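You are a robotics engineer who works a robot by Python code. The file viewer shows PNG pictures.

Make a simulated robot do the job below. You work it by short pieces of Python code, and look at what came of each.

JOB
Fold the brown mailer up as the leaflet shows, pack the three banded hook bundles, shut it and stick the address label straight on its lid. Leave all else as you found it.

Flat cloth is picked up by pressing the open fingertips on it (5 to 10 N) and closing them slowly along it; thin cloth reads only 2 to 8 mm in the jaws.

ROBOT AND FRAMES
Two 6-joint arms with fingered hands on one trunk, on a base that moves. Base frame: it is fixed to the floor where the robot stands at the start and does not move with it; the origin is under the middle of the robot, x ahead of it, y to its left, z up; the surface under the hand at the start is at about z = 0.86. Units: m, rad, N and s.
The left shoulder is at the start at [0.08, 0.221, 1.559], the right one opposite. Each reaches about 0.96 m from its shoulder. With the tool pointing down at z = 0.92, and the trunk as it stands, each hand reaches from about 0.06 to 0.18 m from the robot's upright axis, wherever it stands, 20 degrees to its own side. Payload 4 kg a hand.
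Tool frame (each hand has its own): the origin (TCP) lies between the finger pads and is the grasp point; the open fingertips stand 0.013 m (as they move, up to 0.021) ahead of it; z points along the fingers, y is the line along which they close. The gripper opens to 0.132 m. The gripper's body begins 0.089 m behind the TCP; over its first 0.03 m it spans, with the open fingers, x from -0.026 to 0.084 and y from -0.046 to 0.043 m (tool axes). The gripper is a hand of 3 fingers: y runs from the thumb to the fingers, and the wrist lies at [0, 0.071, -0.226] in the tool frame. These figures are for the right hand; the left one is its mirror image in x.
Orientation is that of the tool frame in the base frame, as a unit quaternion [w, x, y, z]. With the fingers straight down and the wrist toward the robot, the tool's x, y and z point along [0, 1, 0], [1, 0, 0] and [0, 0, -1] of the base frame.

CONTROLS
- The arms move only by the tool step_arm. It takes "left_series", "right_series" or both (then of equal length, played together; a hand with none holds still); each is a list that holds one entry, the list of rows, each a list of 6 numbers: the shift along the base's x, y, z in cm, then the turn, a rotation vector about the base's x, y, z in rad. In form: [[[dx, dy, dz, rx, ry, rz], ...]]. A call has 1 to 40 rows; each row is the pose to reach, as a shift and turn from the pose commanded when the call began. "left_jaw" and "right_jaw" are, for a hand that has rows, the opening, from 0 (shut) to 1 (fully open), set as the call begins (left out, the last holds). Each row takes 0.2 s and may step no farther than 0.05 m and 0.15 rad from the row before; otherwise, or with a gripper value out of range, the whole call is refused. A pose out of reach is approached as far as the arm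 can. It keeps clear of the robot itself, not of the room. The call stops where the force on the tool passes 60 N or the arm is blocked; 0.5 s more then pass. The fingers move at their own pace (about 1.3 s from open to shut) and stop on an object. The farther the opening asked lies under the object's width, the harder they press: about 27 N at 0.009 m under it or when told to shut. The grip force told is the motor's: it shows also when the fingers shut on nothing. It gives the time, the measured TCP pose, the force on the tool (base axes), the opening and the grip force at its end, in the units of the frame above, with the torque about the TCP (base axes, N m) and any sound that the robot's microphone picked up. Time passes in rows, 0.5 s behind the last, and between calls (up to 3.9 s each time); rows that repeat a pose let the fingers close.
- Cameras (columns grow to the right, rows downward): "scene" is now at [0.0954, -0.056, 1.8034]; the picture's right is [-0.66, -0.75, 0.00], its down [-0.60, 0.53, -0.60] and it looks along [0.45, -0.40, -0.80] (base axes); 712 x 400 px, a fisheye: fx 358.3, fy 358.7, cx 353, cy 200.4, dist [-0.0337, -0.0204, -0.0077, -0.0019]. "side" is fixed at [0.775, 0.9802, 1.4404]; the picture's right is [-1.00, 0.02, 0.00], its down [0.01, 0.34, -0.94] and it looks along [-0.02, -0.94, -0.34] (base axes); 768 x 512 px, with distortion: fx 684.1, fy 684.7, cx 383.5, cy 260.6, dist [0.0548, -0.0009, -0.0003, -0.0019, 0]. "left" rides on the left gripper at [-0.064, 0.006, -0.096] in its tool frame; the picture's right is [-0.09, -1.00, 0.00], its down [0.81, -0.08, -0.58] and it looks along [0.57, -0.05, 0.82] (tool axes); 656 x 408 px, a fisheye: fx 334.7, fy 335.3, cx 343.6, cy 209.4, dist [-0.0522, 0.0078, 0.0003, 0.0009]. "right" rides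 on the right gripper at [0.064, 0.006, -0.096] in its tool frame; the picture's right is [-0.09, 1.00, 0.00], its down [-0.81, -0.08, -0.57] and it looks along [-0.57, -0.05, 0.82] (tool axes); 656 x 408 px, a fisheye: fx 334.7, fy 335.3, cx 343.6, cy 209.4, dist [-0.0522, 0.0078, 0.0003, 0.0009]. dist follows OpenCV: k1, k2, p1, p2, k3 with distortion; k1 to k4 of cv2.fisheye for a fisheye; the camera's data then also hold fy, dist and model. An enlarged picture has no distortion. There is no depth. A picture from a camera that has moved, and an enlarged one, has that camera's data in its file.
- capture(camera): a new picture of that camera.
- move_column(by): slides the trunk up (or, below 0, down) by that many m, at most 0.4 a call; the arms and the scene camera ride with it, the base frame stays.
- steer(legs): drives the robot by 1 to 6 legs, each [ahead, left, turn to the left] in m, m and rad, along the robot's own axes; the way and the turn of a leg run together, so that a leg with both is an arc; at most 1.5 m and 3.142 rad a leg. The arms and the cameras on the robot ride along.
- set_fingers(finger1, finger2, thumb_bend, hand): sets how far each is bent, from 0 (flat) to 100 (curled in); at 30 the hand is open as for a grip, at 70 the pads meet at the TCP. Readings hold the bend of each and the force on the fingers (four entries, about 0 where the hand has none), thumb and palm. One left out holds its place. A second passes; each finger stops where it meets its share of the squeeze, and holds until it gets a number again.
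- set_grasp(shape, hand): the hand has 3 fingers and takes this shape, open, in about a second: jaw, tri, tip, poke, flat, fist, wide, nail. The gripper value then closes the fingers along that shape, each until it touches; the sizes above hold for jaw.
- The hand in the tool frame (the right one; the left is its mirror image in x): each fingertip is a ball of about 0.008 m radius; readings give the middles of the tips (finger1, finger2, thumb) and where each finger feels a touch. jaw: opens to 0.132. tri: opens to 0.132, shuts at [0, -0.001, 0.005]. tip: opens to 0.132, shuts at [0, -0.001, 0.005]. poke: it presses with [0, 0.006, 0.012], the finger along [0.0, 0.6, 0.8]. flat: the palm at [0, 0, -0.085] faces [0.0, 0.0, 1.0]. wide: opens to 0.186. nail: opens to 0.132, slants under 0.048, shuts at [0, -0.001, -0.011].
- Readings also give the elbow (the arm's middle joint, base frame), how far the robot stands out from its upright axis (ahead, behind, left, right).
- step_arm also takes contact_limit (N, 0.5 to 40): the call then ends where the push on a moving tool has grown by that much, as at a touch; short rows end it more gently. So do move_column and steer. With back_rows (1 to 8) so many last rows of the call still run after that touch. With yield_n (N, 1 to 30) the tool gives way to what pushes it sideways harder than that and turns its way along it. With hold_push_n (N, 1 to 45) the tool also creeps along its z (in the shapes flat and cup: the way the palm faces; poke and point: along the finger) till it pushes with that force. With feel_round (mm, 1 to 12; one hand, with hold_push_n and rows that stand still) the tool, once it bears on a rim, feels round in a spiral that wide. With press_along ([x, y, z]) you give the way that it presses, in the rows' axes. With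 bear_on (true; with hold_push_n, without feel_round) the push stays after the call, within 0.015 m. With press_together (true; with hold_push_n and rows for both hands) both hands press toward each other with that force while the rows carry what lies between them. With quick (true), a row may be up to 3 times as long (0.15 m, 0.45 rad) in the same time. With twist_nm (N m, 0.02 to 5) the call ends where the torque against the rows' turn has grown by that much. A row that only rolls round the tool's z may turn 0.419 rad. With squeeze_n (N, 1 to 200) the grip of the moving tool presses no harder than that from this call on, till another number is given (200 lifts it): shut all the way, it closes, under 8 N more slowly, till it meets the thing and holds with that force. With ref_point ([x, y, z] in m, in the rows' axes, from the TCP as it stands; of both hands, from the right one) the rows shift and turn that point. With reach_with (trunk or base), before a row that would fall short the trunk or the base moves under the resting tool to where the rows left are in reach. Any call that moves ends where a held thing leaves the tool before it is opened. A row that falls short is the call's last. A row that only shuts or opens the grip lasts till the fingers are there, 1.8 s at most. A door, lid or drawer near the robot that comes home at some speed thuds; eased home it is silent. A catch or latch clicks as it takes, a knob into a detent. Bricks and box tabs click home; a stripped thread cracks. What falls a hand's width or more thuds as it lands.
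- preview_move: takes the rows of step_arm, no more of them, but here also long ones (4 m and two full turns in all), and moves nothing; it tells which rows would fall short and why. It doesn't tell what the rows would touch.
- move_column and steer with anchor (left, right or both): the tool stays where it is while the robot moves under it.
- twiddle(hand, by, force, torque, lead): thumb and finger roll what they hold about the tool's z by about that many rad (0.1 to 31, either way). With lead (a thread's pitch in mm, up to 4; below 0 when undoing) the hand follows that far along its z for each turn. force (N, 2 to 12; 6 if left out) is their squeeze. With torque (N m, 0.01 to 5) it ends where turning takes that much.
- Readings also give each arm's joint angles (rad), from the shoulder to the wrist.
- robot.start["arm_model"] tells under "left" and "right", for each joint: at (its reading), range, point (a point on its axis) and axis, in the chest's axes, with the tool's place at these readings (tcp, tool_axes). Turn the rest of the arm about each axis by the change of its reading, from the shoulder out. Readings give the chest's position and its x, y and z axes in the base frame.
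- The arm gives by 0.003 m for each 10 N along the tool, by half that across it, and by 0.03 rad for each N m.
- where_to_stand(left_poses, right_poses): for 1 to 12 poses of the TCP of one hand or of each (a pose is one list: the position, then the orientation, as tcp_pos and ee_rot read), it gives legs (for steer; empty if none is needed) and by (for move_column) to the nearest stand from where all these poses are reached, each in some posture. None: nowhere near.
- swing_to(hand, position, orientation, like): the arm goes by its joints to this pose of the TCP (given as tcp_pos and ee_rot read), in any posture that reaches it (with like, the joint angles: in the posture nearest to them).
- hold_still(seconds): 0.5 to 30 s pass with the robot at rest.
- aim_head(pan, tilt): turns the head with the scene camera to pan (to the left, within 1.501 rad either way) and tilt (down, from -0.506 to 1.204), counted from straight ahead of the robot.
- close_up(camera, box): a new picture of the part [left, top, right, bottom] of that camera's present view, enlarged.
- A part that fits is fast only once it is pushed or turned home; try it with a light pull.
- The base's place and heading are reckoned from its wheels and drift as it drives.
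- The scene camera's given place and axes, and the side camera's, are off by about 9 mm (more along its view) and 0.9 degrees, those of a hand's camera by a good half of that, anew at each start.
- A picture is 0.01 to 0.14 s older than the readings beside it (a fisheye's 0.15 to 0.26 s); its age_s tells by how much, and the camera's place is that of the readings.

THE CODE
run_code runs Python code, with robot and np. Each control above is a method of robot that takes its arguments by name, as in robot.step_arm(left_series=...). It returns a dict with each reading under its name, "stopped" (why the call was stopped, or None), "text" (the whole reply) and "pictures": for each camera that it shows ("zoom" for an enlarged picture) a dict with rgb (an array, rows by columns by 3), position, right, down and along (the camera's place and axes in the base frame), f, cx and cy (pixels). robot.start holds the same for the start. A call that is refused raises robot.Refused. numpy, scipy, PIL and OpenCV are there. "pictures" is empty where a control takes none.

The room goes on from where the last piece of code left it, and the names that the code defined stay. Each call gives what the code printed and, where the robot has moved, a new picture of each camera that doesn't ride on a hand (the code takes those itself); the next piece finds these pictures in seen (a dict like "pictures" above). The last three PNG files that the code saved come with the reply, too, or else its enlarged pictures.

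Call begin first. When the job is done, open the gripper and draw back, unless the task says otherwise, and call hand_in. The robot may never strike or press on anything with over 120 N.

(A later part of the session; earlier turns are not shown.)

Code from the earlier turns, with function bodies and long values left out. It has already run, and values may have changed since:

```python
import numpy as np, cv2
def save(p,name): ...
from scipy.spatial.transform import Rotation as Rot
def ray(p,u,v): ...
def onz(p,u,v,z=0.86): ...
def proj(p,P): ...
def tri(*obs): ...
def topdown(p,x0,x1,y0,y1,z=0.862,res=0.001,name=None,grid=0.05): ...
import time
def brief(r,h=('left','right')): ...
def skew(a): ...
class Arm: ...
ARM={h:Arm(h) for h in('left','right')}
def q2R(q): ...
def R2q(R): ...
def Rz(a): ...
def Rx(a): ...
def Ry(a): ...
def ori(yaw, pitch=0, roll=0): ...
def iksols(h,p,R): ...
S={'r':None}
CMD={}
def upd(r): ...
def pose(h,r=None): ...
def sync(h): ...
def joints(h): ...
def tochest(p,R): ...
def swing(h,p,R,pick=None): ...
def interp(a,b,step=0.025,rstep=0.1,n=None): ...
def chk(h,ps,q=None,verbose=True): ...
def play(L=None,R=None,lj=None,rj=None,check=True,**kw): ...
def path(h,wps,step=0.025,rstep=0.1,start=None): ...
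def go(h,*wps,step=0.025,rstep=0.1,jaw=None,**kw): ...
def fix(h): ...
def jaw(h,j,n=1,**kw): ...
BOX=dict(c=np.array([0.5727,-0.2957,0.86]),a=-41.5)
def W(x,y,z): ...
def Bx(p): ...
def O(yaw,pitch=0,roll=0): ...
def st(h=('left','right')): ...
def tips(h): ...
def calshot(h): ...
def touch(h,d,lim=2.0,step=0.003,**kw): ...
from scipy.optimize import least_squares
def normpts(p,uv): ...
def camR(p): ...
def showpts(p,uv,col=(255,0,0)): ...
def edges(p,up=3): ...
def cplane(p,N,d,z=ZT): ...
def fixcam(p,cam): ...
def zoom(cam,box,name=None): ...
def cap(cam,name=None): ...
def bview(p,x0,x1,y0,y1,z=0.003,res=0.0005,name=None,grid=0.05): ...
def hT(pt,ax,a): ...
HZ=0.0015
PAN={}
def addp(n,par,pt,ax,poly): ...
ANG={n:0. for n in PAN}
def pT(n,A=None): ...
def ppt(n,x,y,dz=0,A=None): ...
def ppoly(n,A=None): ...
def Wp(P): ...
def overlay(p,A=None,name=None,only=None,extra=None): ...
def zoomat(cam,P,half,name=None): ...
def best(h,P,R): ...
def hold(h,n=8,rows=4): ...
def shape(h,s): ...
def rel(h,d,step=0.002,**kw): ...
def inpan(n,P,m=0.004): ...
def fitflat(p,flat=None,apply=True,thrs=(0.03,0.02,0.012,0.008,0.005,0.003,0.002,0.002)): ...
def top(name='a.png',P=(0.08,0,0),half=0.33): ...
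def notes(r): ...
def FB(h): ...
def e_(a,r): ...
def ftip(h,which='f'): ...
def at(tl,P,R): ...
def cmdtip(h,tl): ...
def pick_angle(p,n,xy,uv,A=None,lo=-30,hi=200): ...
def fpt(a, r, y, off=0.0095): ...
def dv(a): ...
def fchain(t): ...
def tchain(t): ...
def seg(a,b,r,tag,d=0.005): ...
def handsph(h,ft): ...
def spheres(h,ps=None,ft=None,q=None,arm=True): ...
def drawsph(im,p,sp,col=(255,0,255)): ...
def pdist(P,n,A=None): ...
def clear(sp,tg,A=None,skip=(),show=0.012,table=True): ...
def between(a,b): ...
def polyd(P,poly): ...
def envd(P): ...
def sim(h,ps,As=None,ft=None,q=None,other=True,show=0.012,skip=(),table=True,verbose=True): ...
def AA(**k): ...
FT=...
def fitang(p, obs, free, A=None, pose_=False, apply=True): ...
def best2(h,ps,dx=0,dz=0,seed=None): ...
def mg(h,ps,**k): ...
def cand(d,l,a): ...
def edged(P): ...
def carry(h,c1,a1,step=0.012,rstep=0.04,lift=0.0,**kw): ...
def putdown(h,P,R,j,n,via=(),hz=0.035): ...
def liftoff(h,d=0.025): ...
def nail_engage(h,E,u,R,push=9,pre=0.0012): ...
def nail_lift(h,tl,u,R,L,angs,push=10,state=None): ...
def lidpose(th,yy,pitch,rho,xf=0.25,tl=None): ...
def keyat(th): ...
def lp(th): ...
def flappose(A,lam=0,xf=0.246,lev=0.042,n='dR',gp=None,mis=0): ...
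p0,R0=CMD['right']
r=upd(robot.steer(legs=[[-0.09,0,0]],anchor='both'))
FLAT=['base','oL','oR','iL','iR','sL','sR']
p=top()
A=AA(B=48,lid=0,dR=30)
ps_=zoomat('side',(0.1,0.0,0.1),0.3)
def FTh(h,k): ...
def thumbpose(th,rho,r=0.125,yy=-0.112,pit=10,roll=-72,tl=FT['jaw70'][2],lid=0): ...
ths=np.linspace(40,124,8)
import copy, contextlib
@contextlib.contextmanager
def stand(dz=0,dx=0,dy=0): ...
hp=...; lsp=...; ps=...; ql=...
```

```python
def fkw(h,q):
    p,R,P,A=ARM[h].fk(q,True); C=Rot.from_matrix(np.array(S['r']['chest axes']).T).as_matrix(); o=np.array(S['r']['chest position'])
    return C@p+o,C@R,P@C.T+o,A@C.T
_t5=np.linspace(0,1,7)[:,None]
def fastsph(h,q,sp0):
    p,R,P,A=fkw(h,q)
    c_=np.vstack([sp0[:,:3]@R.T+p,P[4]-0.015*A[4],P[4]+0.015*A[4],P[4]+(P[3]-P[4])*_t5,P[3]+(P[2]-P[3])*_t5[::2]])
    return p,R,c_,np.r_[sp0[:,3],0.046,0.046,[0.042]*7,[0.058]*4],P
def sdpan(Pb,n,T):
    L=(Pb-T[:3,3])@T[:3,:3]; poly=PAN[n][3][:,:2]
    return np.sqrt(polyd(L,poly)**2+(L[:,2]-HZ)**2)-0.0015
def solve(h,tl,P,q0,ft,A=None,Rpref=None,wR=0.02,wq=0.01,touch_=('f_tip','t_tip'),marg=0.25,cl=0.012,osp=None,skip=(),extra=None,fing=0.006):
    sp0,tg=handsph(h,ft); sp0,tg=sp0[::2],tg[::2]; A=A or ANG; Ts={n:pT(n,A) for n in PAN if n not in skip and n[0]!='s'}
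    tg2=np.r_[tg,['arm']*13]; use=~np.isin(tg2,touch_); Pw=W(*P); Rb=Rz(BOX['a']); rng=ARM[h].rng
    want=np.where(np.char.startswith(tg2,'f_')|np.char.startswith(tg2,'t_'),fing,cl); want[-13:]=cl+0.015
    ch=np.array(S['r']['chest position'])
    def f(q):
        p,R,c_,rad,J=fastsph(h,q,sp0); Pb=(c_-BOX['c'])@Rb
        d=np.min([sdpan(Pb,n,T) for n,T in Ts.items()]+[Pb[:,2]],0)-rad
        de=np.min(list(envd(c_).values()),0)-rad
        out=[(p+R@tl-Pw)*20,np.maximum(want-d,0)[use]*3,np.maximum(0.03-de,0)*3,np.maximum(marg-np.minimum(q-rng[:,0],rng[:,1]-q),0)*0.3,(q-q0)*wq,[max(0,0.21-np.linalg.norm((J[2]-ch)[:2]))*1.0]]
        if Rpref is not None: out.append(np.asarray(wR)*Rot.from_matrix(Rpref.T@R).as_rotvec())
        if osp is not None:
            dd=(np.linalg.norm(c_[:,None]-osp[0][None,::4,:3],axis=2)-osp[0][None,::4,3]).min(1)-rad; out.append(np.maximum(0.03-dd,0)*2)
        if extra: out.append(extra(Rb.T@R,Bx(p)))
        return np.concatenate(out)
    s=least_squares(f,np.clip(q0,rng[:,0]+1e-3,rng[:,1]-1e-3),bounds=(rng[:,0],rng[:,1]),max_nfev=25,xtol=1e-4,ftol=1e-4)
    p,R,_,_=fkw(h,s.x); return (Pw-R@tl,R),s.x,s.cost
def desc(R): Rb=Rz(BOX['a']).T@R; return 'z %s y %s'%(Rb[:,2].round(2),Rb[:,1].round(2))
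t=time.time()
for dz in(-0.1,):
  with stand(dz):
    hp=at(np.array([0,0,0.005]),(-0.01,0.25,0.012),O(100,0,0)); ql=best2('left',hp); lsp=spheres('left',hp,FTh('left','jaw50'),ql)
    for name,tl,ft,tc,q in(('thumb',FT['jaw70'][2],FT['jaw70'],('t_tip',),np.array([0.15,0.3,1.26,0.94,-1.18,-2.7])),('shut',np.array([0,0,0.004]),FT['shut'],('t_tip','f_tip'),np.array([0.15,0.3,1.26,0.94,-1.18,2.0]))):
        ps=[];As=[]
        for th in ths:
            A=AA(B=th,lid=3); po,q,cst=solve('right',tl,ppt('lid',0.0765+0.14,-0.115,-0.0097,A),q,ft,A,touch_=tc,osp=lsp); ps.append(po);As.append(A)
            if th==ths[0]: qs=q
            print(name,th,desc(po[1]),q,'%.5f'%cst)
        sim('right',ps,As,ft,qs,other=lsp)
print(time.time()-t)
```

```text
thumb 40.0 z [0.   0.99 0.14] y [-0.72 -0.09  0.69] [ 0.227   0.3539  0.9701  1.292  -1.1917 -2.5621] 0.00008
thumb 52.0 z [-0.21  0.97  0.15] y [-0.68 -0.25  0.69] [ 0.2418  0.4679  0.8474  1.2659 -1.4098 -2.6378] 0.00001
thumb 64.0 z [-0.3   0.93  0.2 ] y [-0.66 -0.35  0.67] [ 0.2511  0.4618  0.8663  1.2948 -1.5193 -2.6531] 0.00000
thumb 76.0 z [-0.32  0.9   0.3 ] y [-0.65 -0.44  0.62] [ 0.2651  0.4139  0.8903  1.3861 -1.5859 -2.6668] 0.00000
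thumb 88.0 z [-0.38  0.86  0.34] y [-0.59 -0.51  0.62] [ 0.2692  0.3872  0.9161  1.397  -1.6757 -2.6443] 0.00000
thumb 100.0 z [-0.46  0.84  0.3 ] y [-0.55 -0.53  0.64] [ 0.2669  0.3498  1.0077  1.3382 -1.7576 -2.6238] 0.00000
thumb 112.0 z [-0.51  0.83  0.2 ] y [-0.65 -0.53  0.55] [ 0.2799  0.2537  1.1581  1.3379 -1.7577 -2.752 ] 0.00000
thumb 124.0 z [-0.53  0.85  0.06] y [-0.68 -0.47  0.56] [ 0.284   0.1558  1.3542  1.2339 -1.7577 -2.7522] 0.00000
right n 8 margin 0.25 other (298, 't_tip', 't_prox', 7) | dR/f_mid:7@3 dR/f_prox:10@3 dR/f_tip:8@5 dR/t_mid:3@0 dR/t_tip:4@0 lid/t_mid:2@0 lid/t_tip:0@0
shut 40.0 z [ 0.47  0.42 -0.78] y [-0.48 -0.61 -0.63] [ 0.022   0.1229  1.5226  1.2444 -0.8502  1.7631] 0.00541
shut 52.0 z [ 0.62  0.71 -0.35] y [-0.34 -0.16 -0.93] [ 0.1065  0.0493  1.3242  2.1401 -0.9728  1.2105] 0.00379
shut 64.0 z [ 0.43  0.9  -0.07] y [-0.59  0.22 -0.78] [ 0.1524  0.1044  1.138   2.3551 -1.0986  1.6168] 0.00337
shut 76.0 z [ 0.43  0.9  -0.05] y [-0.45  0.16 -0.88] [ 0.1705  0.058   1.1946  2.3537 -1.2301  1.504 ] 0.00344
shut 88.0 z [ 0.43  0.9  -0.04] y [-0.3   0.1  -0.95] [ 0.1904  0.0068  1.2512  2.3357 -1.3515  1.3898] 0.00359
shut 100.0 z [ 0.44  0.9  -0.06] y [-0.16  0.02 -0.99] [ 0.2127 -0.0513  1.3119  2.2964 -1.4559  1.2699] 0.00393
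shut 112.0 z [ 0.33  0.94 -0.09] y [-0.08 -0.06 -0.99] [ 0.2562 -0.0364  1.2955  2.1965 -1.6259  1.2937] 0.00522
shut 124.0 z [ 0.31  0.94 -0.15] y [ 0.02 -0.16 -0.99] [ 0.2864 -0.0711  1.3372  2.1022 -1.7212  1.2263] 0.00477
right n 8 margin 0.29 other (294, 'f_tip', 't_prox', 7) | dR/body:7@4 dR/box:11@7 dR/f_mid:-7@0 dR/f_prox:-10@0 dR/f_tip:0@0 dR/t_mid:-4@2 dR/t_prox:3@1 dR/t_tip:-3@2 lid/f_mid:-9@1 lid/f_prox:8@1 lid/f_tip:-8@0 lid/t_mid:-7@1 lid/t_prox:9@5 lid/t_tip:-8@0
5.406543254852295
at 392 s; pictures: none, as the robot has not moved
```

```python
with stand(-0.1):
    hp=at(np.array([0,0,0.005]),(-0.01,0.25,0.012),O(100,0,0)); ql=best2('left',hp); lsp=spheres('left',hp,FTh('left','jaw50'),ql)
    sim('left',[hp,hp],[AA(B=90),AA(B=124,lid=10)],FTh('left','jaw50'),ql,other=None,show=0.03,table=False,skip=('base','oL','iL','sL'))
    for r_,pit,roll,k in((0.135,0,-65,0.4),(0.135,6,-68,0.45)):
        ps=[thumbpose(t,k*(t-95),r=r_,pit=pit,roll=roll,lid=5) for t in ths]; q0,e=ARM['right'].ik(*tochest(*ps[0]),[0.15,0.3,1.26,-2.2,1.18,0.4]); print(r_,pit,roll,k,q0,e)
        print(sim('right',ps,[AA(B=t,lid=5) for t in ths],FT['jaw70'],q0,other=lsp,show=0.025))
print(Bx(pose('right')[0]),joints('right'),joints('left'))
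```

```text
left n 2 margin 0.20 other (999,) | dL/body:8@1 dL/t_mid:27@1 dL/t_prox:16@1 eBL/t_mid:29@1 eBL/t_prox:27@1
0.135 0 -65 0.4 [ 0.1565  0.2969  1.2946 -2.2029  1.1888  0.3309] 5.22725546604766e-07
right n 8 margin 0.66 other (294, 't_tip', 't_prox', 7) | F/f_mid:23@7 F/f_tip:18@7 dR/body:6@0 dR/box:12@2 dR/f_prox:7@6 dR/t_mid:-2@0 dR/t_prox:2@0 dR/t_tip:0@0 lid/t_mid:-3@0 lid/t_prox:14@0 lid/t_tip:-1@0
[ 0.277  -0.3416  1.8826 -1.7724  1.0354 -0.3634]
0.135 6 -68 0.45 [ 0.1803  0.3908  1.1188 -2.119   1.2763  0.2928] 4.37517722011238e-05
right n 8 margin 0.72 other (294, 't_tip', 't_prox', 7) | F/f_mid:22@7 F/f_tip:18@7 dR/body:12@0 dR/box:13@1 dR/f_prox:3@6 dR/t_mid:1@0 dR/t_prox:12@0 dR/t_tip:2@0 eFR/f_mid:23@7 eFR/f_tip:21@7 lid/t_mid:0@0 lid/t_prox:16@0 lid/t_tip:0@0
[ 0.3111 -0.2684  1.8125 -1.751   1.1778 -0.3634]
[ 0.0956 -0.2716  0.1967] [ 0.297  0.086  1.799  0.852 -1.417  2.08 ] [ 0.192 -0.096  1.986  0.637 -1.583  2.061]
at 392 s; pictures: none, as the robot has not moved
```

```python
def swingq(h,pose_,seed,A=None,do=True):
    q1,e=ARM[h].ik(*tochest(*pose_),seed); assert e<1e-3,(e,q1)
    q0=joints(h); worst={}; o='left' if h=='right' else 'right'; osp=spheres(o); bw=(999,)
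    for t in np.linspace(0,1,20):
        q=q0+(q1-q0)*t; p,R,_,_=fkw(h,q); sp,tg=spheres(h,(p,R),None,q); c_=clear(sp,tg,A,show=0.04)
        for k,d in envd(sp[:,:3]).items():
            d=d-sp[:,3]
            if d.min()<0.05: c_[(k,str(tg[d.argmin()]))]=round(float(d.min())*1000)
        for k,v in c_.items(): worst[k]=min(v,worst.get(k,999))
        bw=min(bw,between((sp,tg),osp))
    print('swing',h,q0,'->',q1,worst,bw)
    if not do or (worst and min(worst.values())<20): print('not done'); return False
    r=upd(robot.swing_to(hand=h,position=[float(x) for x in pose_[0]],orientation=R2q(pose_[1]),like=[float(x) for x in (q1[0],q1[1],0,*q1[2:])])); notes(r)
    CMD[h]=pose_; print(h,'q',joints(h),'err',pose(h)[0]-pose_[0]); return True
Rp=thumbpose(80,0,pit=6,roll=-60)[1]
go('right',(W(0.03,-0.36,0.22),O(-150,-10)))
swingq('right',(W(0.03,-0.31,0.24),Rp),[0.3,0,1.8,-2.0,1.2,0.0])
```

```text
swing right [ 0.485 -0.042  2.047  0.695 -1.45   2.278] -> [ 0.6297  0.1717  1.5619 -2.0022  1.5818 -0.1371] {} (322, 'upper', 'upper')
right q [ 0.634  0.161  1.581 -2.     1.588 -0.129] err [-0.0014 -0.0008  0.0012]
at 399 s; pictures: scene, side
```

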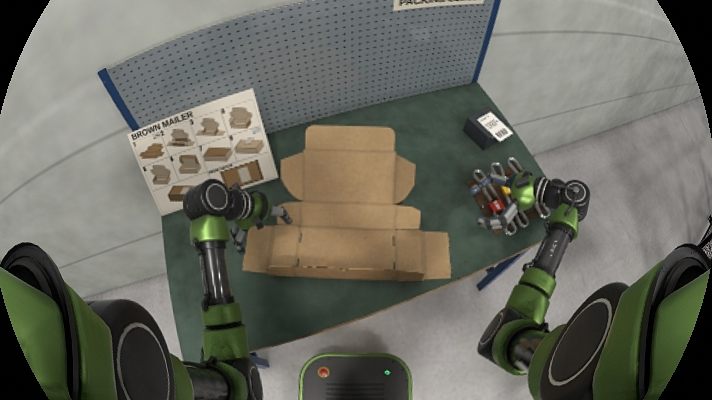

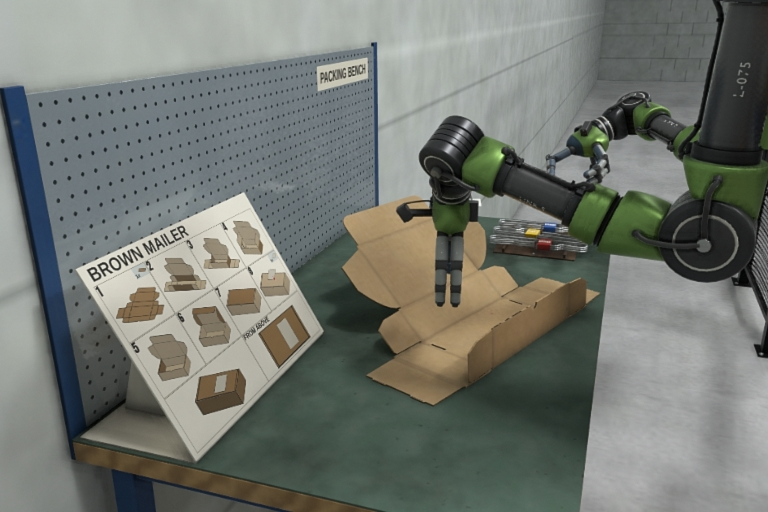

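```python
go('left',(W(0.0,0.24,0.11),O(140)),jaw=0.7)
r=upd(robot.move_column(by=-0.1,anchor='both')); notes(r); sync('left'); sync('right')
RH=O(160,0,12); hp=(W(0.005,0.256,0.017),RH)
sim('left',interp(CMD['left'],hp),AA(B=124,lid=10),FTh('left','jaw70'),show=0.03,table=False,skip=('base','oL','iL','sL'))
putdown('left',(0.005,0.258),RH,0.7,30); print(tips('left'))
jaw('right',0.7,n=2); shape('right','jaw'); jaw('right',0.7,n=2); TT=ftip('right','t'); print(TT)
def tp(t,off=0): 
    p_,R_=thumbpose(t,0.45*(t-95),r=0.135,pit=6,roll=-68,lid=5 if t>60 else 5-(60-t)*0.35,tl=TT); return (p_-R_[:,2]*off,R_)
ps=path('right',[tp(38,0.13),tp(38,0.0)],step=0.015); sim('right',ps,show=0.02)
```

```text
left n 5 margin 0.48 other (322, 'upper', 'upper', 0) | eBL/t_mid:14@3 eBL/t_prox:28@4 eBL/t_tip:7@2
left n 5 margin 0.47 other (322, 'upper', 'upper', 0) | 
STOP stopped in row 7 (left hand): the force on the tool changed by as much as was asked; the commanded pose now lies on the row's line, as far along as the tool got
left B [0.0086 0.2586 0.0193] cmd-meas [0. 0. 0.] F_B [ 0.6  1.2 33.4] op 0.0923 g 0.2 ff [25.7, 0.0, 0.0, 0.0, 8.2, 0.1]
[[-0.0413  0.2886  0.0128]
 [-0.0463  0.2653  0.0174]
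 [ 0.0601  0.2392  0.0142]]
[-0.0004 -0.0543  0.0049]
right n 22 margin 0.33 other (322, 'upper', 'upper', 0) | dR/body:14@21 dR/box:10@21 dR/f_prox:14@21 dR/t_mid:15@21 dR/t_tip:15@20 lid/t_mid:14@21 lid/t_tip:14@20
at 412 s; pictures: scene, side
```

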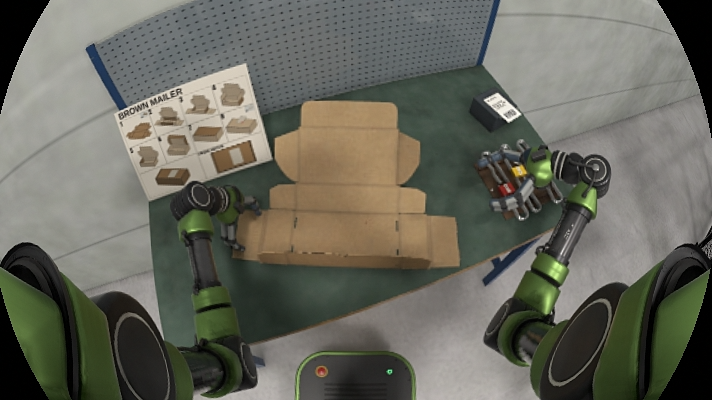

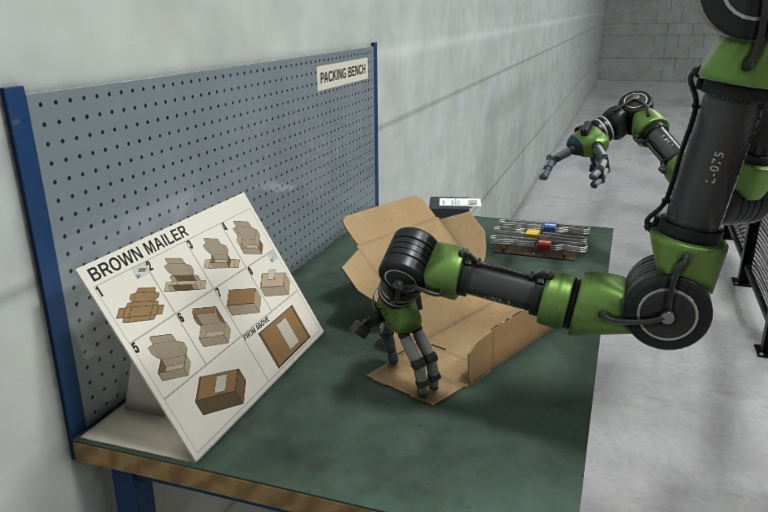

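```python
liftoff('left',0.015); RH=O(163,1.3,10); putdown('left',(0.004,0.25),RH,0.7,30,hz=0.032); print(tips('left'))
play(R=path('right',[tp(38,0.13),tp(38,0.0)],step=0.015),contact_limit=None) if False else play(R=path('right',[tp(38,0.13),tp(38,0.0)],step=0.015))
print(FB('right'),tips('right')[2]); cap('right','b.png')
prev=38
for th in (60,78,95):
    ps=[tp(t) for t in np.linspace(prev,th,7)[1:]]; prev=th
    r=play(R=ps); print(th,FB('right').round(1),r['right_finger forces'],'L',FB('left').round(1),r['left_ft_torque'])
    if r['stopped'] or np.linalg.norm(FB('right'))>10: break
ps_=zoomat('side',(0.05,0.0,0.12),0.3); overlay(ps_,AA(B=prev,lid=5),name='a.png');
```

```text
left n 1 margin 0.46 other (322, 'upper', 'upper', 0) | 
STOP stopped in row 6 (left hand): the force on the tool changed by as much as was asked; the commanded pose now lies on the row's line, as far along as the tool got
left B [0.0045 0.2483 0.0167] cmd-meas [0. 0. 0.] F_B [-2.7  2.9 31.4] op 0.0908 g 0.0 ff [16.4, 0.0, 0.0, 0.0, 15.5, 0.0]
[[-0.0461  0.2745  0.011 ]
 [-0.0507  0.2518  0.0144]
 [ 0.0578  0.2319  0.0117]]
[-0.344   0.2273  0.3   ] [ 0.1903 -0.1121  0.0741]
60 [-0.2 -0.2 -1.2] [0.0, 0.1, 0.0, 0.1, 1.0, 0.0] L [-0.7  2.4 28.9] [0.18, -0.19, -0.04]
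78 [ 1.7  1.1 -1. ] [0.0, 0.0, 0.1, 0.0, 1.8, 0.0] L [-0.6  1.2 28.5] [0.17, -0.19, -0.09]
95 [ 1.6 -0.3 -0.4] [0.0, 0.0, 0.0, 0.0, 1.6, 0.0] L [-0.3  0.7 28.7] [0.2, -0.19, -0.13]
at 429 s; pictures: scene, side, b.png, a.png
```

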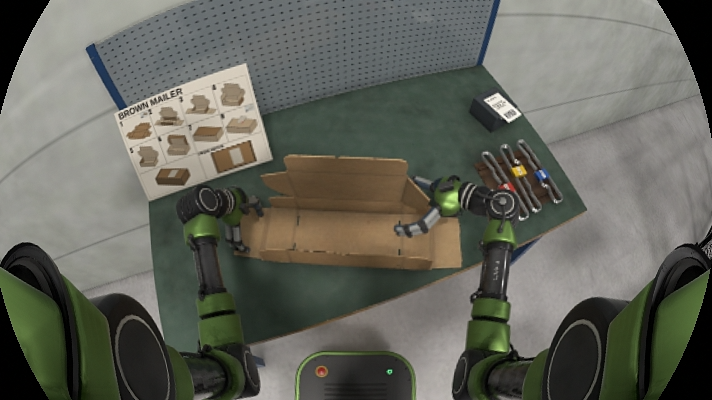

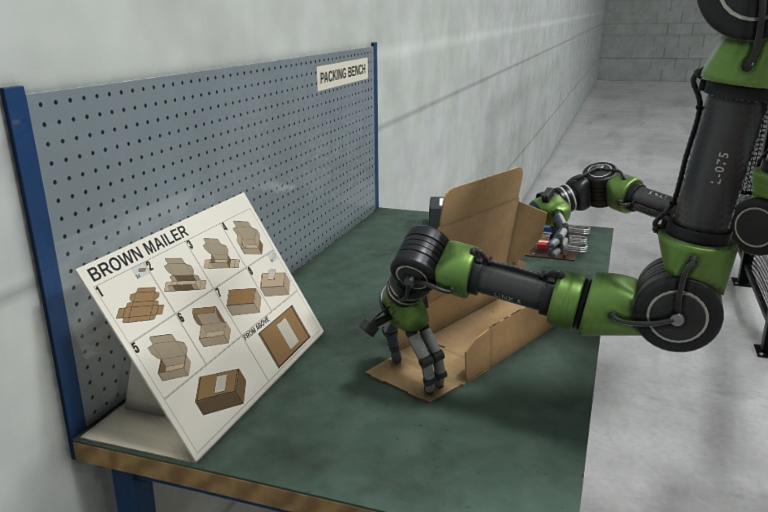

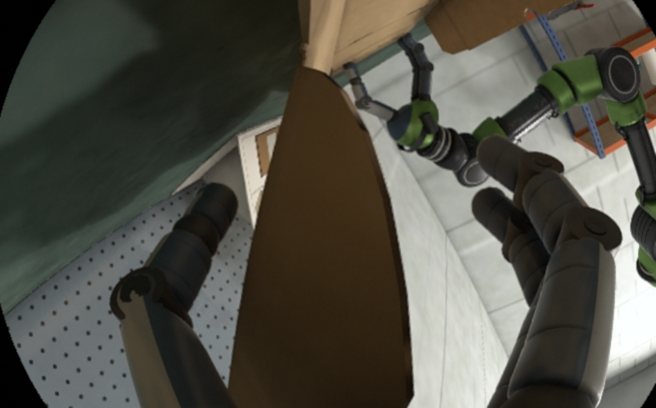

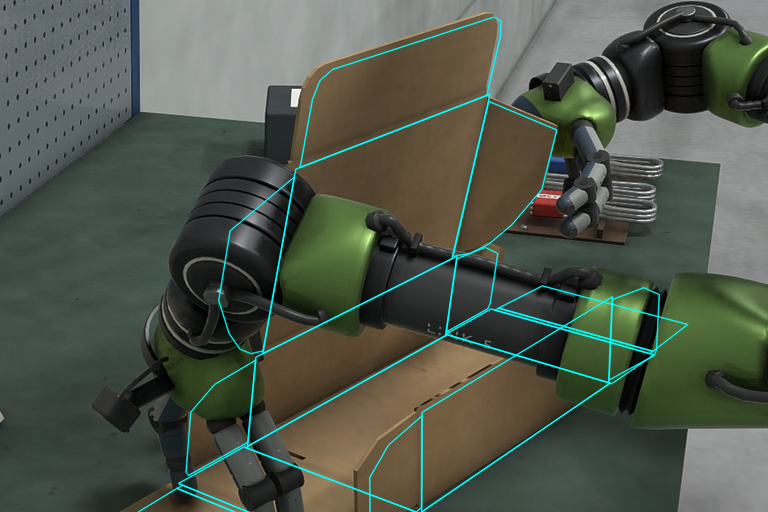

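```python
for th in (110,121):
    ps=[tp(t) for t in np.linspace(prev,th,6)[1:]]; prev=th
    r=play(R=ps); print(th,FB('right').round(1),r['right_finger forces'],'L',FB('left').round(1),r['left_ft_torque'])
    if r['stopped'] or np.linalg.norm(FB('right'))>10: break
ps_=zoomat('side',(0.05,0.0,0.12),0.3); overlay(ps_,AA(B=prev,lid=5),name='b.png');
upd(robot.hold_still(seconds=1.0))
play(R=[tp(t) for t in np.linspace(prev,74,10)[1:]]); print(FB('right'))
ps_=zoomat('side',(0.05,0.0,0.12),0.3); overlay(ps_,AA(B=86,lid=0),name='a.png');
```

```text
110 [1.9 0.6 0.5] [0.0, 0.1, 0.0, 0.1, 1.8, 0.0] L [-0.3  1.2 29.3] [0.27, -0.12, -0.1]
121 [1.1 1.  0.6] [0.1, 0.0, 0.0, 0.1, 1.9, 0.1] L [ 0.2  2.  28.5] [0.21, -0.21, -0.11]
[0.6512 0.3255 0.2   ]
at 435 s; pictures: scene, side, b.png, a.png
```

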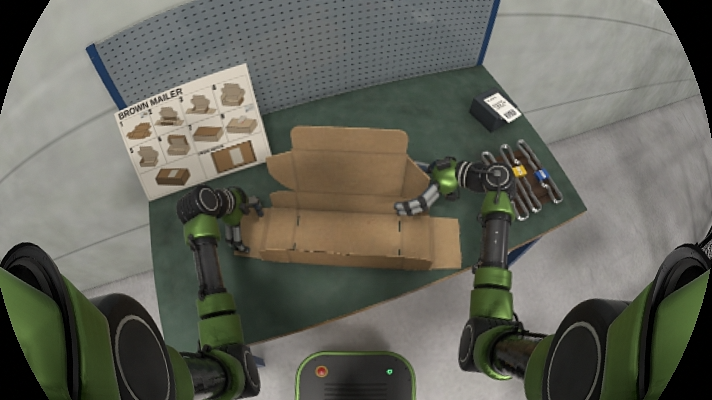

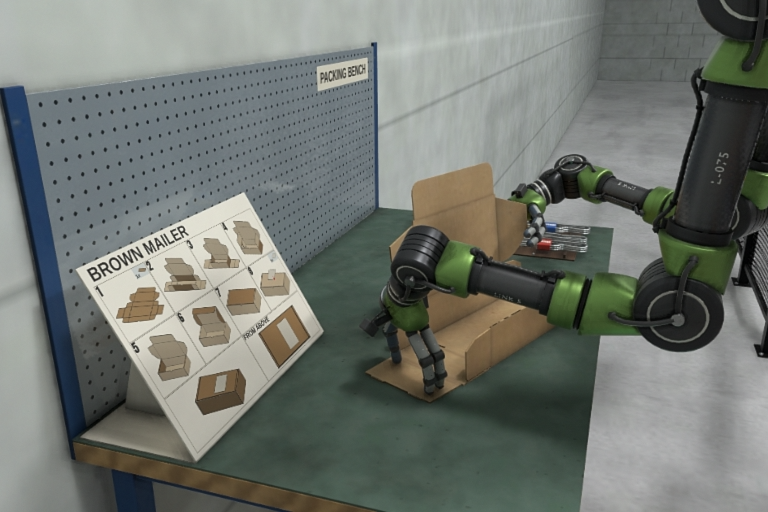

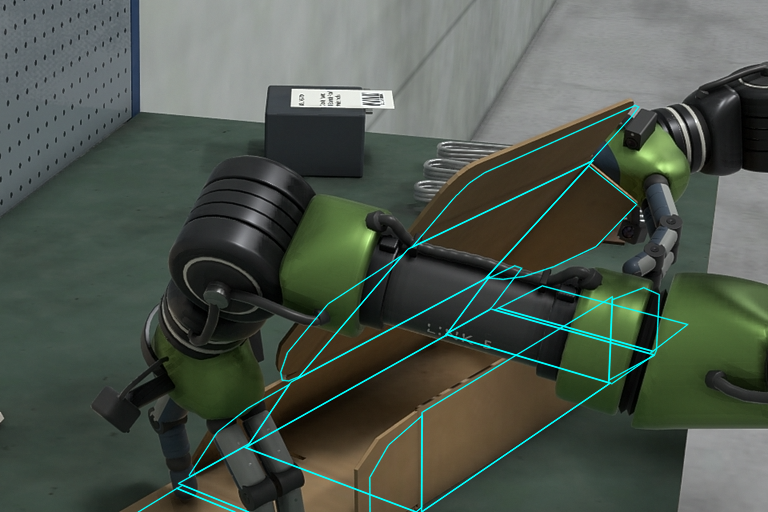

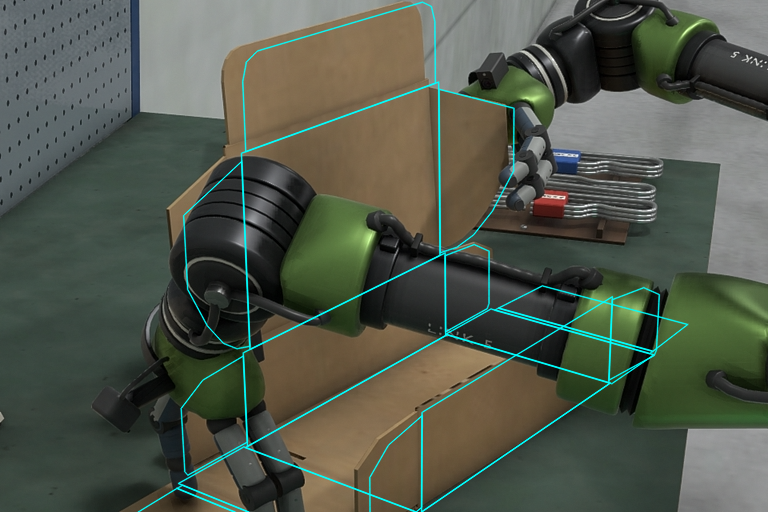

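```python
r=play(R=[tp(t) for t in np.linspace(74,126,12)[1:]]); print(FB('right').round(1),r['right_finger forces'])
upd(robot.hold_still(seconds=1.5))
play(R=[tp(t) for t in np.linspace(126,80,10)[1:]]); print(FB('right'))
ANG.update(B=87,lid=0)
ps=path('right',[tp(80,0.15)],step=0.015); sim('right',ps,show=0.02); play(R=ps)
liftoff('left'); go('left',(W(-0.03,0.27,0.12),O(150)),(W(-0.2,0.3,0.14),O(140)))
p=top(P=(0.03,0,0.05),half=0.33); fitflat(p,FLAT,thrs=(0.008,0.005,0.003,0.002,0.002)); overlay(p,name='a.png')
ps_=zoomat('side',(0.03,0.05,0.12),0.3); overlay(ps_,name='b.png');
```

```text
[ 2.1 -0.5  0.5] [0.0, 0.0, 0.0, 0.0, 1.7, 0.0]
[0.5775 0.2579 0.2   ]
right n 10 margin 0.47 other (322, 'upper', 'upper', 0) | dR/f_prox:13@0 dR/t_mid:19@0 dR/t_tip:15@0 lid/t_mid:19@0 lid/t_tip:14@0
fit: shift [ 0.0017 -0.0058] turn -1.33 inliers 0.71 rms 0.0006
at 449 s; pictures: scene, side, a.png, b.png
```

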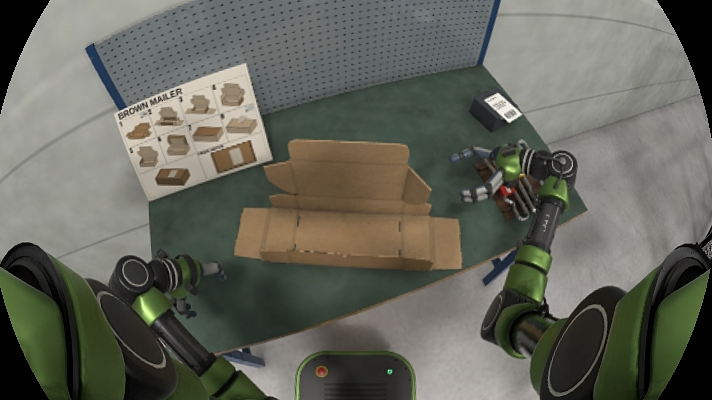

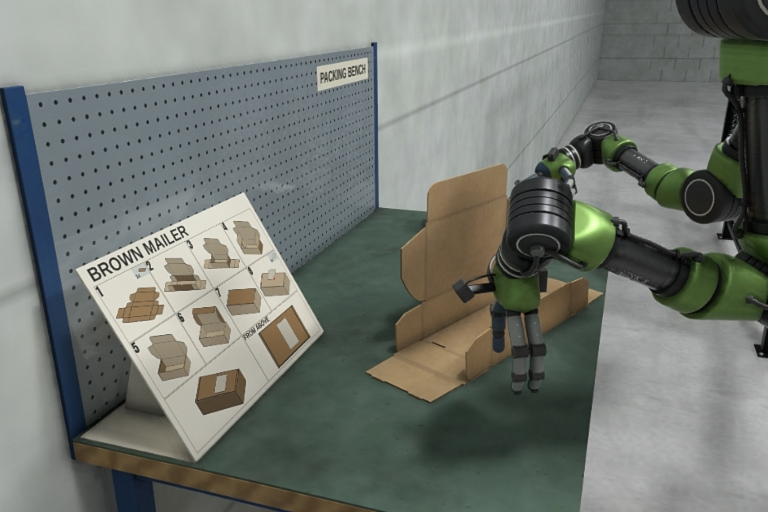

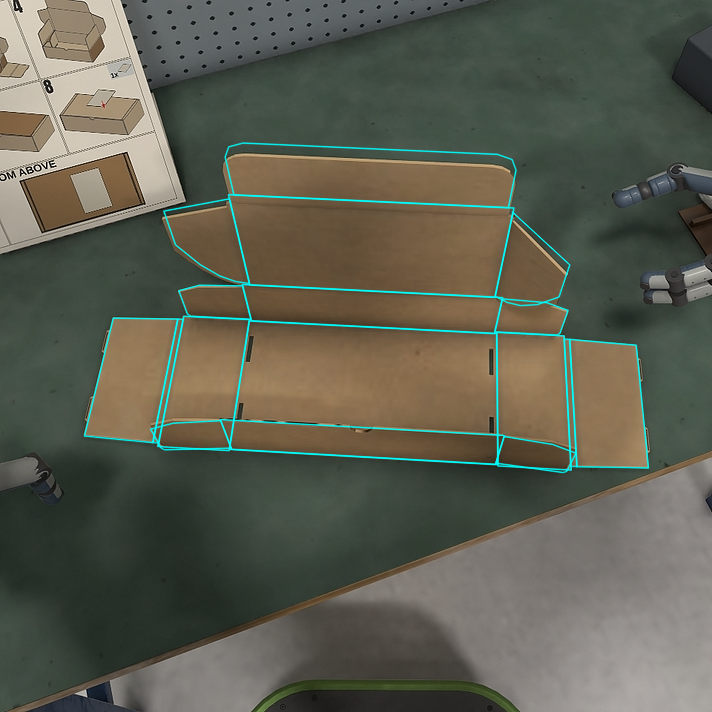

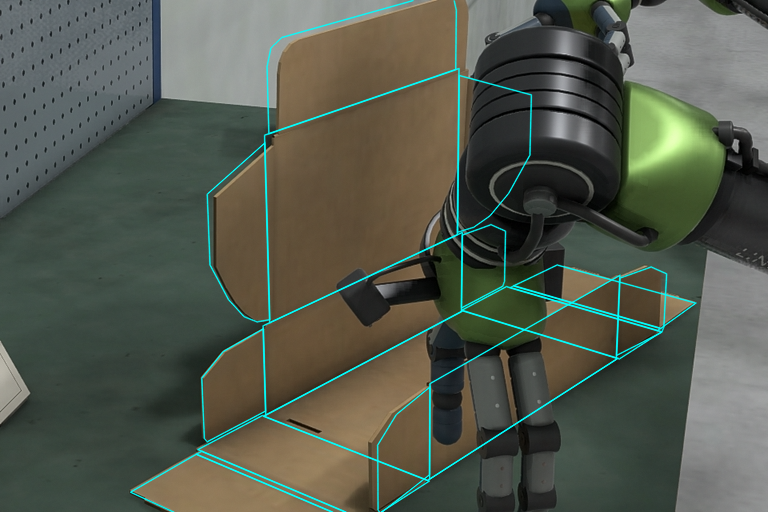

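```python
ANG.update(B=88,lid=1.5,dR=37,F=94,eFL=-6,eFR=-6)
go('left',(W(-0.2,0.3,0.2),O(140)))
r=upd(robot.move_column(by=0.1,anchor='both')); notes(r); sync('left'); sync('right')
go('right',(W(-0.04,-0.32,0.22),None))
swingq('right',(W(-0.08,-0.3,0.2),O(135)),[0.3,0,1.8,-0.6,-1.4,-2.3])
swingq('left',(W(-0.14,0.3,0.19),O(-125,15)),[0.2,0,1.8,-0.6,-1.4,-2.3])
jaw('left',0.0,n=3,squeeze_n=200); FTL=np.array(S['r']['left_fingertips']); print(FTL)
def contact(h,R,ft,n,xy,A,side=-1,gap=0.0,tl=(0,0,0.004)):
    # pose with tool point tl over panel point xy, slid along the panel normal till the hand just touches the given side
    T=pT(n,A); Rb=Rz(BOX['a']); nrm=T[:3,2]*side; P=(T@np.array([xy[0],xy[1],HZ,1]))[:3]
    sp,tg=handsph(h,ft); loc=(sp[:,:3]-tl)@(Rb.T@R).T; lo,hi=0.0,0.09
    for d in np.arange(0.09,-0.02,-0.002):
        if (pdist(P+nrm*d+loc,n,A)-sp[:,3]).min()<gap: break
    lo,hi=d,d+0.002
    for _ in range(5):
        m=(lo+hi)/2
        if (pdist(P+nrm*m+loc,n,A)-sp[:,3]).min()<gap: lo=m
        else: hi=m
    return at(np.array(tl,float),P+nrm*hi,R)
def earpose(h,n,e,ft,lev=0.05,z=0.035,gap=0.0,tilt=45,k=0.3):
    s=1 if n[2]=='L' else -1; f=-1 if n[1]=='F' else 1
    R=O(-90*s+s*f*k*e-s*f*8,tilt); return contact(h,R,ft,n,(f*(0.0765+z),s*(0.1377+lev)),AA(**{n:e}),gap=gap)
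es=np.linspace(-5,128,9)
for n in('eFL','eBL'):
  for tilt,k in((45,0.3),(55,0.15),(35,0.3)):
    ps=[earpose('left',n,e,FTL,tilt=tilt,k=k) for e in es]; q0=best2('left',ps[0],seed=joints('left')); print(n,tilt,k,q0,end=' ')
    if q0 is not None: sim('left',ps,[AA(**{n:e}) for e in es],FTL,q0,other=None,table=False)
```

```text
IK FAIL left row 1 of 3 e 0.0097 [ 0.8029 -0.2996  2.5097  0.7998 -2.0071  2.031 ]
Traceback (most recent call last):
  File "code66", line 3, in <module>
    go('left',(W(-0.2,0.3,0.2),O(140)))
    ~~^^^^^^^^^^^^^^^^^^^^^^^^^^^^^^^^^
  File "code13", line 44, in go
    return play(L=ps,lj=jaw,**kw) if h=='left' else play(R=ps,rj=jaw,**kw)
           ~~~~^^^^^^^^^^^^^^^^^^
  File "code13", line 22, in play
    if check and not chk(h,P[h])[0]: raise RuntimeError('ik')
                                     ^^^^^^^^^^^^^^^^^^^^^^^^
RuntimeError: ik
at 449 s; pictures: none, as the robot has not moved
```

```python
r=upd(robot.move_column(by=0.1)); notes(r); sync('left'); sync('right'); st()
go('right',(W(-0.04,-0.32,0.24),None))
swingq('right',(W(-0.08,-0.3,0.2),O(135)),[0.3,0,1.8,-0.6,-1.4,-2.3])
swingq('left',(W(-0.14,0.3,0.19),O(-125,15)),[0.2,0,1.8,-0.6,-1.4,-2.3])
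jaw('left',0.0,n=3,squeeze_n=200); FTL=np.array(S['r']['left_fingertips']); print(FTL)
def contact(h,R,ft,n,xy,A,side=-1,gap=0.0,tl=(0,0,0.004)):
    # pose with tool point tl over panel point xy, slid along the panel normal till the hand just touches the given side
    T=pT(n,A); Rb=Rz(BOX['a']); nrm=T[:3,2]*side; P=(T@np.array([xy[0],xy[1],HZ,1]))[:3]
    sp,tg=handsph(h,ft); loc=(sp[:,:3]-tl)@(Rb.T@R).T; lo,hi=0.0,0.09
    for d in np.arange(0.09,-0.02,-0.002):
        if (pdist(P+nrm*d+loc,n,A)-sp[:,3]).min()<gap: break
    lo,hi=d,d+0.002
    for _ in range(5):
        m=(lo+hi)/2
        if (pdist(P+nrm*m+loc,n,A)-sp[:,3]).min()<gap: lo=m
        else: hi=m
    return at(np.array(tl,float),P+nrm*hi,R)
def earpose(h,n,e,ft,lev=0.05,z=0.035,gap=0.0,tilt=45,k=0.3):
    s=1 if n[2]=='L' else -1; f=-1 if n[1]=='F' else 1
    R=O(-90*s+s*f*k*e-s*f*8,tilt); return contact(h,R,ft,n,(f*(0.0765+z),s*(0.1377+lev)),AA(**{n:e}),gap=gap)
es=np.linspace(-5,128,9)
for n in('eFL','eBL'):
  for tilt,k in((45,0.3),(55,0.15),(35,0.3)):
    ps=[earpose('left',n,e,FTL,tilt=tilt,k=k) for e in es]; q0=best2('left',ps[0],seed=joints('left')); print(n,tilt,k,q0,end=' ')
    if q0 is not None: sim('left',ps,[AA(**{n:e}) for e in es],FTL,q0,other=None,table=False)
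```

```text
left B [-0.2117  0.2989  0.2255] cmd-meas [0. 0. 0.] F_B [-0.7 -0.7 -0.4] op 0.0934 g 0.2 ff [0.0, 0.1, 0.0, 0.0, 0.1, 0.0]
right B [ 0.0795 -0.2497  0.2961] cmd-meas [0. 0. 0.] F_B [-0.4  0.1 -0.2] op 0.0925 g 0.0 ff [0.1, 0.1, 0.0, 0.0, 0.0, 0.0]
swing right [ 0.789  0.073  1.611 -1.936  1.765 -0.073] -> [-0.0014 -0.3196  2.2663 -0.503  -1.4545 -2.3691] {} (235, 'elbow', 'elbow')
right q [-0.003 -0.326  2.274 -0.506 -1.456 -2.367] err [-0.0003  0.0001 -0.0002]
swing left [ 0.84  -0.394  2.4    0.747 -1.908  1.878] -> [ 0.3601 -0.2265  2.1987 -0.2223 -1.5936 -2.6445] {} (241, 'elbow', 'elbow')
left q [ 0.375 -0.234  2.204 -0.211 -1.587 -2.653] err [0.0003 0.0005 0.0004]
[[-0.0115  0.0024  0.004 ]
 [ 0.0122  0.0022  0.0034]
 [ 0.0002  0.0001  0.0012]]
eFL 45 0.3 [ 0.3389 -0.1732  1.6352  0.0839 -1.4832 -1.8065] left n 9 margin 0.52 other (999,) | dL/box:9@8 dL/wrist:12@8 eFL/f_mid:0@0 eFL/f_prox:10@0 eFL/f_tip:0@0 eFL/t_tip:8@7
eFL 55 0.15 [ 0.4448 -0.1273  1.5238  0.2452 -1.4905 -1.9484] left n 9 margin 0.51 other (999,) | eFL/f_mid:0@0 eFL/f_tip:0@0 eFL/t_tip:4@6
eFL 35 0.3 [ 0.2143 -0.1991  1.7068 -0.0883 -1.5003 -1.6679] left n 9 margin 0.51 other (999,) | eFL/f_mid:0@0 eFL/f_prox:7@8 eFL/f_tip:0@0 eFL/t_tip:10@7
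eBL 45 0.3 [ 0.1662  0.5727  0.6275  0.0843 -1.2355 -1.9863] left n 9 margin 0.57 other (999,) | eBL/f_mid:0@0 eBL/f_prox:8@0 eBL/f_tip:1@0 eBL/t_tip:7@7
eBL 55 0.15 None eBL 35 0.3 [ 0.0981  0.475   0.8455 -0.0873 -1.2955 -1.8664] left n 9 margin 0.46 other (999,) | eBL/f_mid:0@0 eBL/f_prox:5@0 eBL/f_tip:1@0 eBL/t_tip:10@7
at 469 s; pictures: scene, side
```

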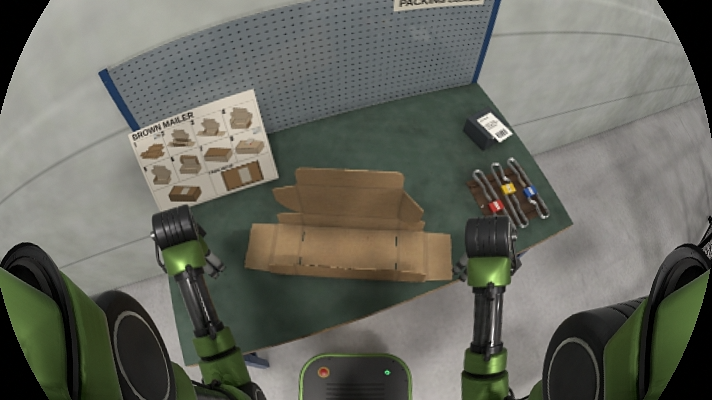

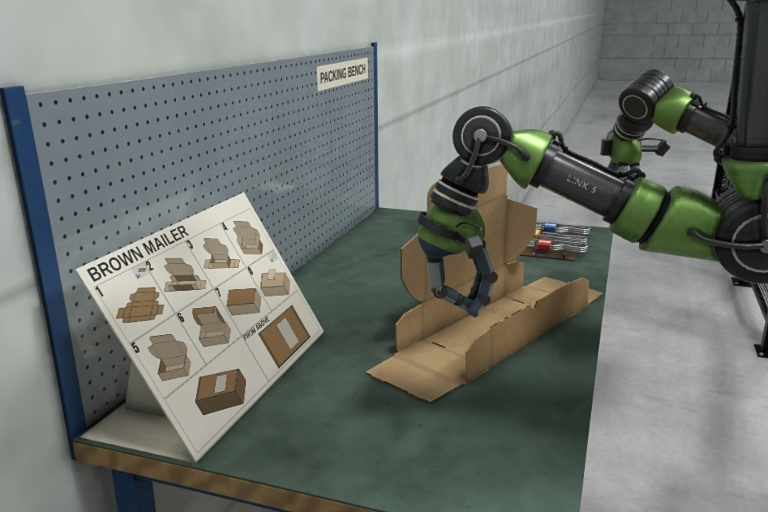

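```python
p=top(P=(0.0,0,0.03),half=0.33); fitflat(p,FLAT,thrs=(0.008,0.005,0.003,0.002,0.002))
putdown('right',(-0.005,-0.04),O(100),0.8,20,via=[(W(-0.04,-0.06,0.14),O(115)),(W(-0.005,-0.04,0.10),O(103))])
def foldear(h,n,e0,e1,ft,wait=1.0,back=None,approach=True,**k):
    s=1 if n[2]=='L' else -1; pl=lambda ps,**kw:(play(L=ps,**kw) if h=='left' else play(R=ps,**kw))
    if approach:
        p0=earpose(h,n,e0,ft,gap=0.008,**k); out=(p0[0]+Rz(BOX['a'])@np.array([0,s*0.05,0.03]),p0[1])
        ps=path(h,list(approach if isinstance(approach,list) else [])+[out,p0],step=0.02); 
        if sim(h,ps,table=False) is None: raise RuntimeError
        pl(ps); fix(h)
    es=np.linspace(e0,e1,max(3,int((e1-e0)/7))); ps=path(h,[earpose(h,n,e,ft,**k) for e in es],step=0.012)
    half=len(ps)//2
    for part in(ps[:half],ps[half:]):
        r=pl(part); print(FB(h).round(1),r[h+'_finger forces'])
        if r['stopped'] or np.linalg.norm(FB(h))>8: return
    upd(robot.hold_still(seconds=wait)); ph=cap(h)
    back=back or e1-50
    pl(path(h,[earpose(h,n,e,ft,gap=g,**k) for e,g in zip(np.linspace(e1,back,7)[1:],np.linspace(0,0.004,6))],step=0.012)); return ph
ph=foldear('left','eFL',-6,126,FTL,tilt=50,k=0.2); overlay(ph,AA(eFL=126),name='b.png',only=['eFL','F'])
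p=zoomat('scene',(-0.02,0.13,0.04),0.12); overlay(p,AA(eFL=90),name='a.png',only=['eFL','F','oL','eBL','base']);
```

```text
fit: shift [ 0.     -0.0001] turn 0.01 inliers 0.73 rms 0.0006
right n 17 margin 0.10 other (179, 'wj', 'wj', 10) | 
STOP stopped in row 8 (right hand): the force on the tool changed by as much as was asked; the commanded pose now lies on the row's line, as far along as the tool got
right B [-0.0054 -0.0408  0.0147] cmd-meas [0. 0. 0.] F_B [-3.8 -2.  18.8] op 0.1047 g 0.0 ff [3.8, 8.7, 0.0, 0.1, 7.0, 0.0]
left n 13 margin 0.36 other (165, 'f_tip', 'f_mid', 12) | eFL/f_mid:8@11 eFL/f_tip:7@11
[-13.9  10.7  12.8] [0.0, 31.9, 0.1, 0.0, 0.1, 0.1]
Traceback (most recent call last):
  File "code68", line 19, in <module>
    ph=foldear('left','eFL',-6,126,FTL,tilt=50,k=0.2); overlay(ph,AA(eFL=126),name='b.png',only=['eFL','F'])
                                                       ~~~~~~~^^^^^^^^^^^^^^^^^^^^^^^^^^^^^^^^^^^^^^^^^^^^^^
  File "code21", line 26, in overlay
    im=np.asarray(p['rgb']).astype(np.uint8).copy()
                  ~^^^^^^^
TypeError: 'NoneType' object is not subscriptable
at 489 s; pictures: scene, side, 492_zoom.png
```

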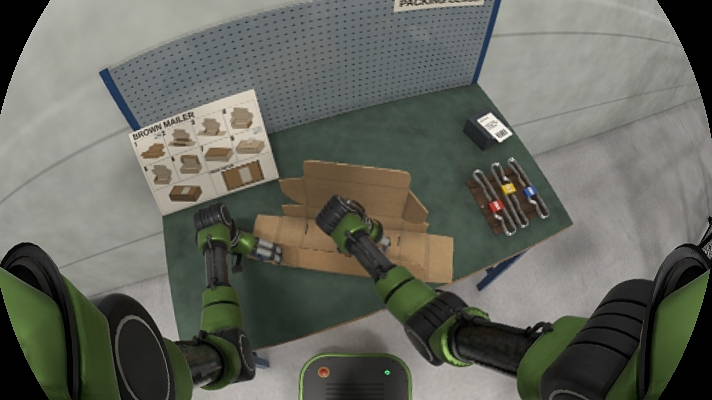

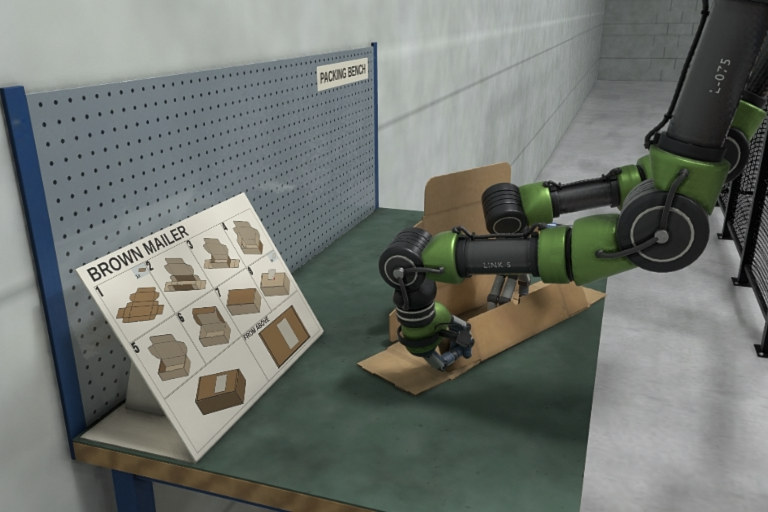

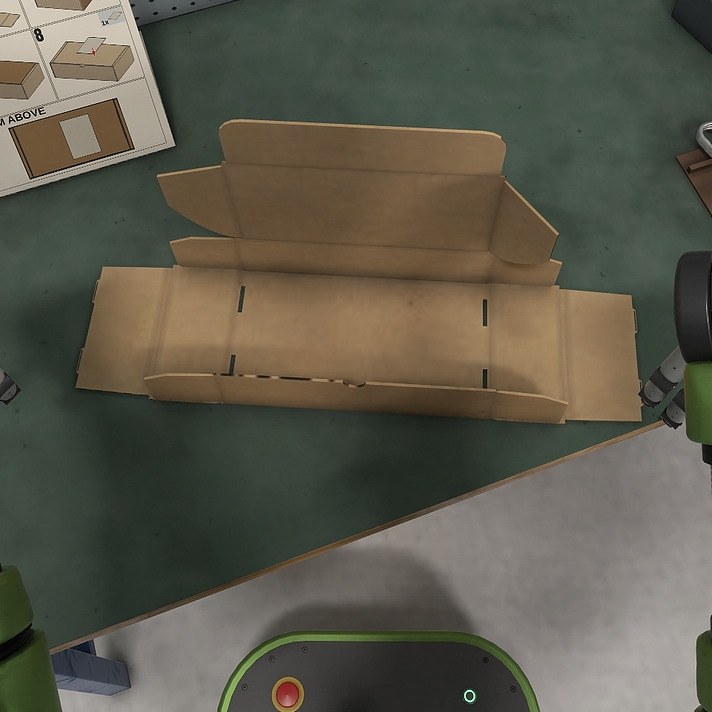

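```python
ps_=zoomat('side',(-0.05,0.13,0.04),0.12,'a.png'); cap('left','b.png')
ps=path('left',[earpose('left','eFL',e,FTL,tilt=50,k=0.2,gap=g) for e,g in((45,0),(30,0),(15,0),(0,0.004),(-12,0.01))],step=0.012); play(L=ps); print(FB('left'))
rel('left',[-0.02,0.05,0.06],step=0.02)
ps_=zoomat('side',(-0.05,0.1,0.04),0.15,'c.png'); st()
```

```text
[ 0.5685  0.1298 -0.2   ]
left B [-0.136   0.232   0.1016] cmd-meas [0.0003 0.001  0.0003] F_B [0.9 0.3 0.5] op 0.0 g 27.6 ff [0.0, 0.0, 0.1, 0.0, 0.0, 0.0]
right B [-0.0011 -0.0388  0.0149] cmd-meas [-0.0043 -0.002  -0.0002] F_B [ 2.8 -1.  19. ] op 0.1045 g 0.1 ff [6.9, 4.5, 0.0, 0.1, 7.4, 0.1]
at 494 s; pictures: scene, side, a.png, b.png, c.png
```

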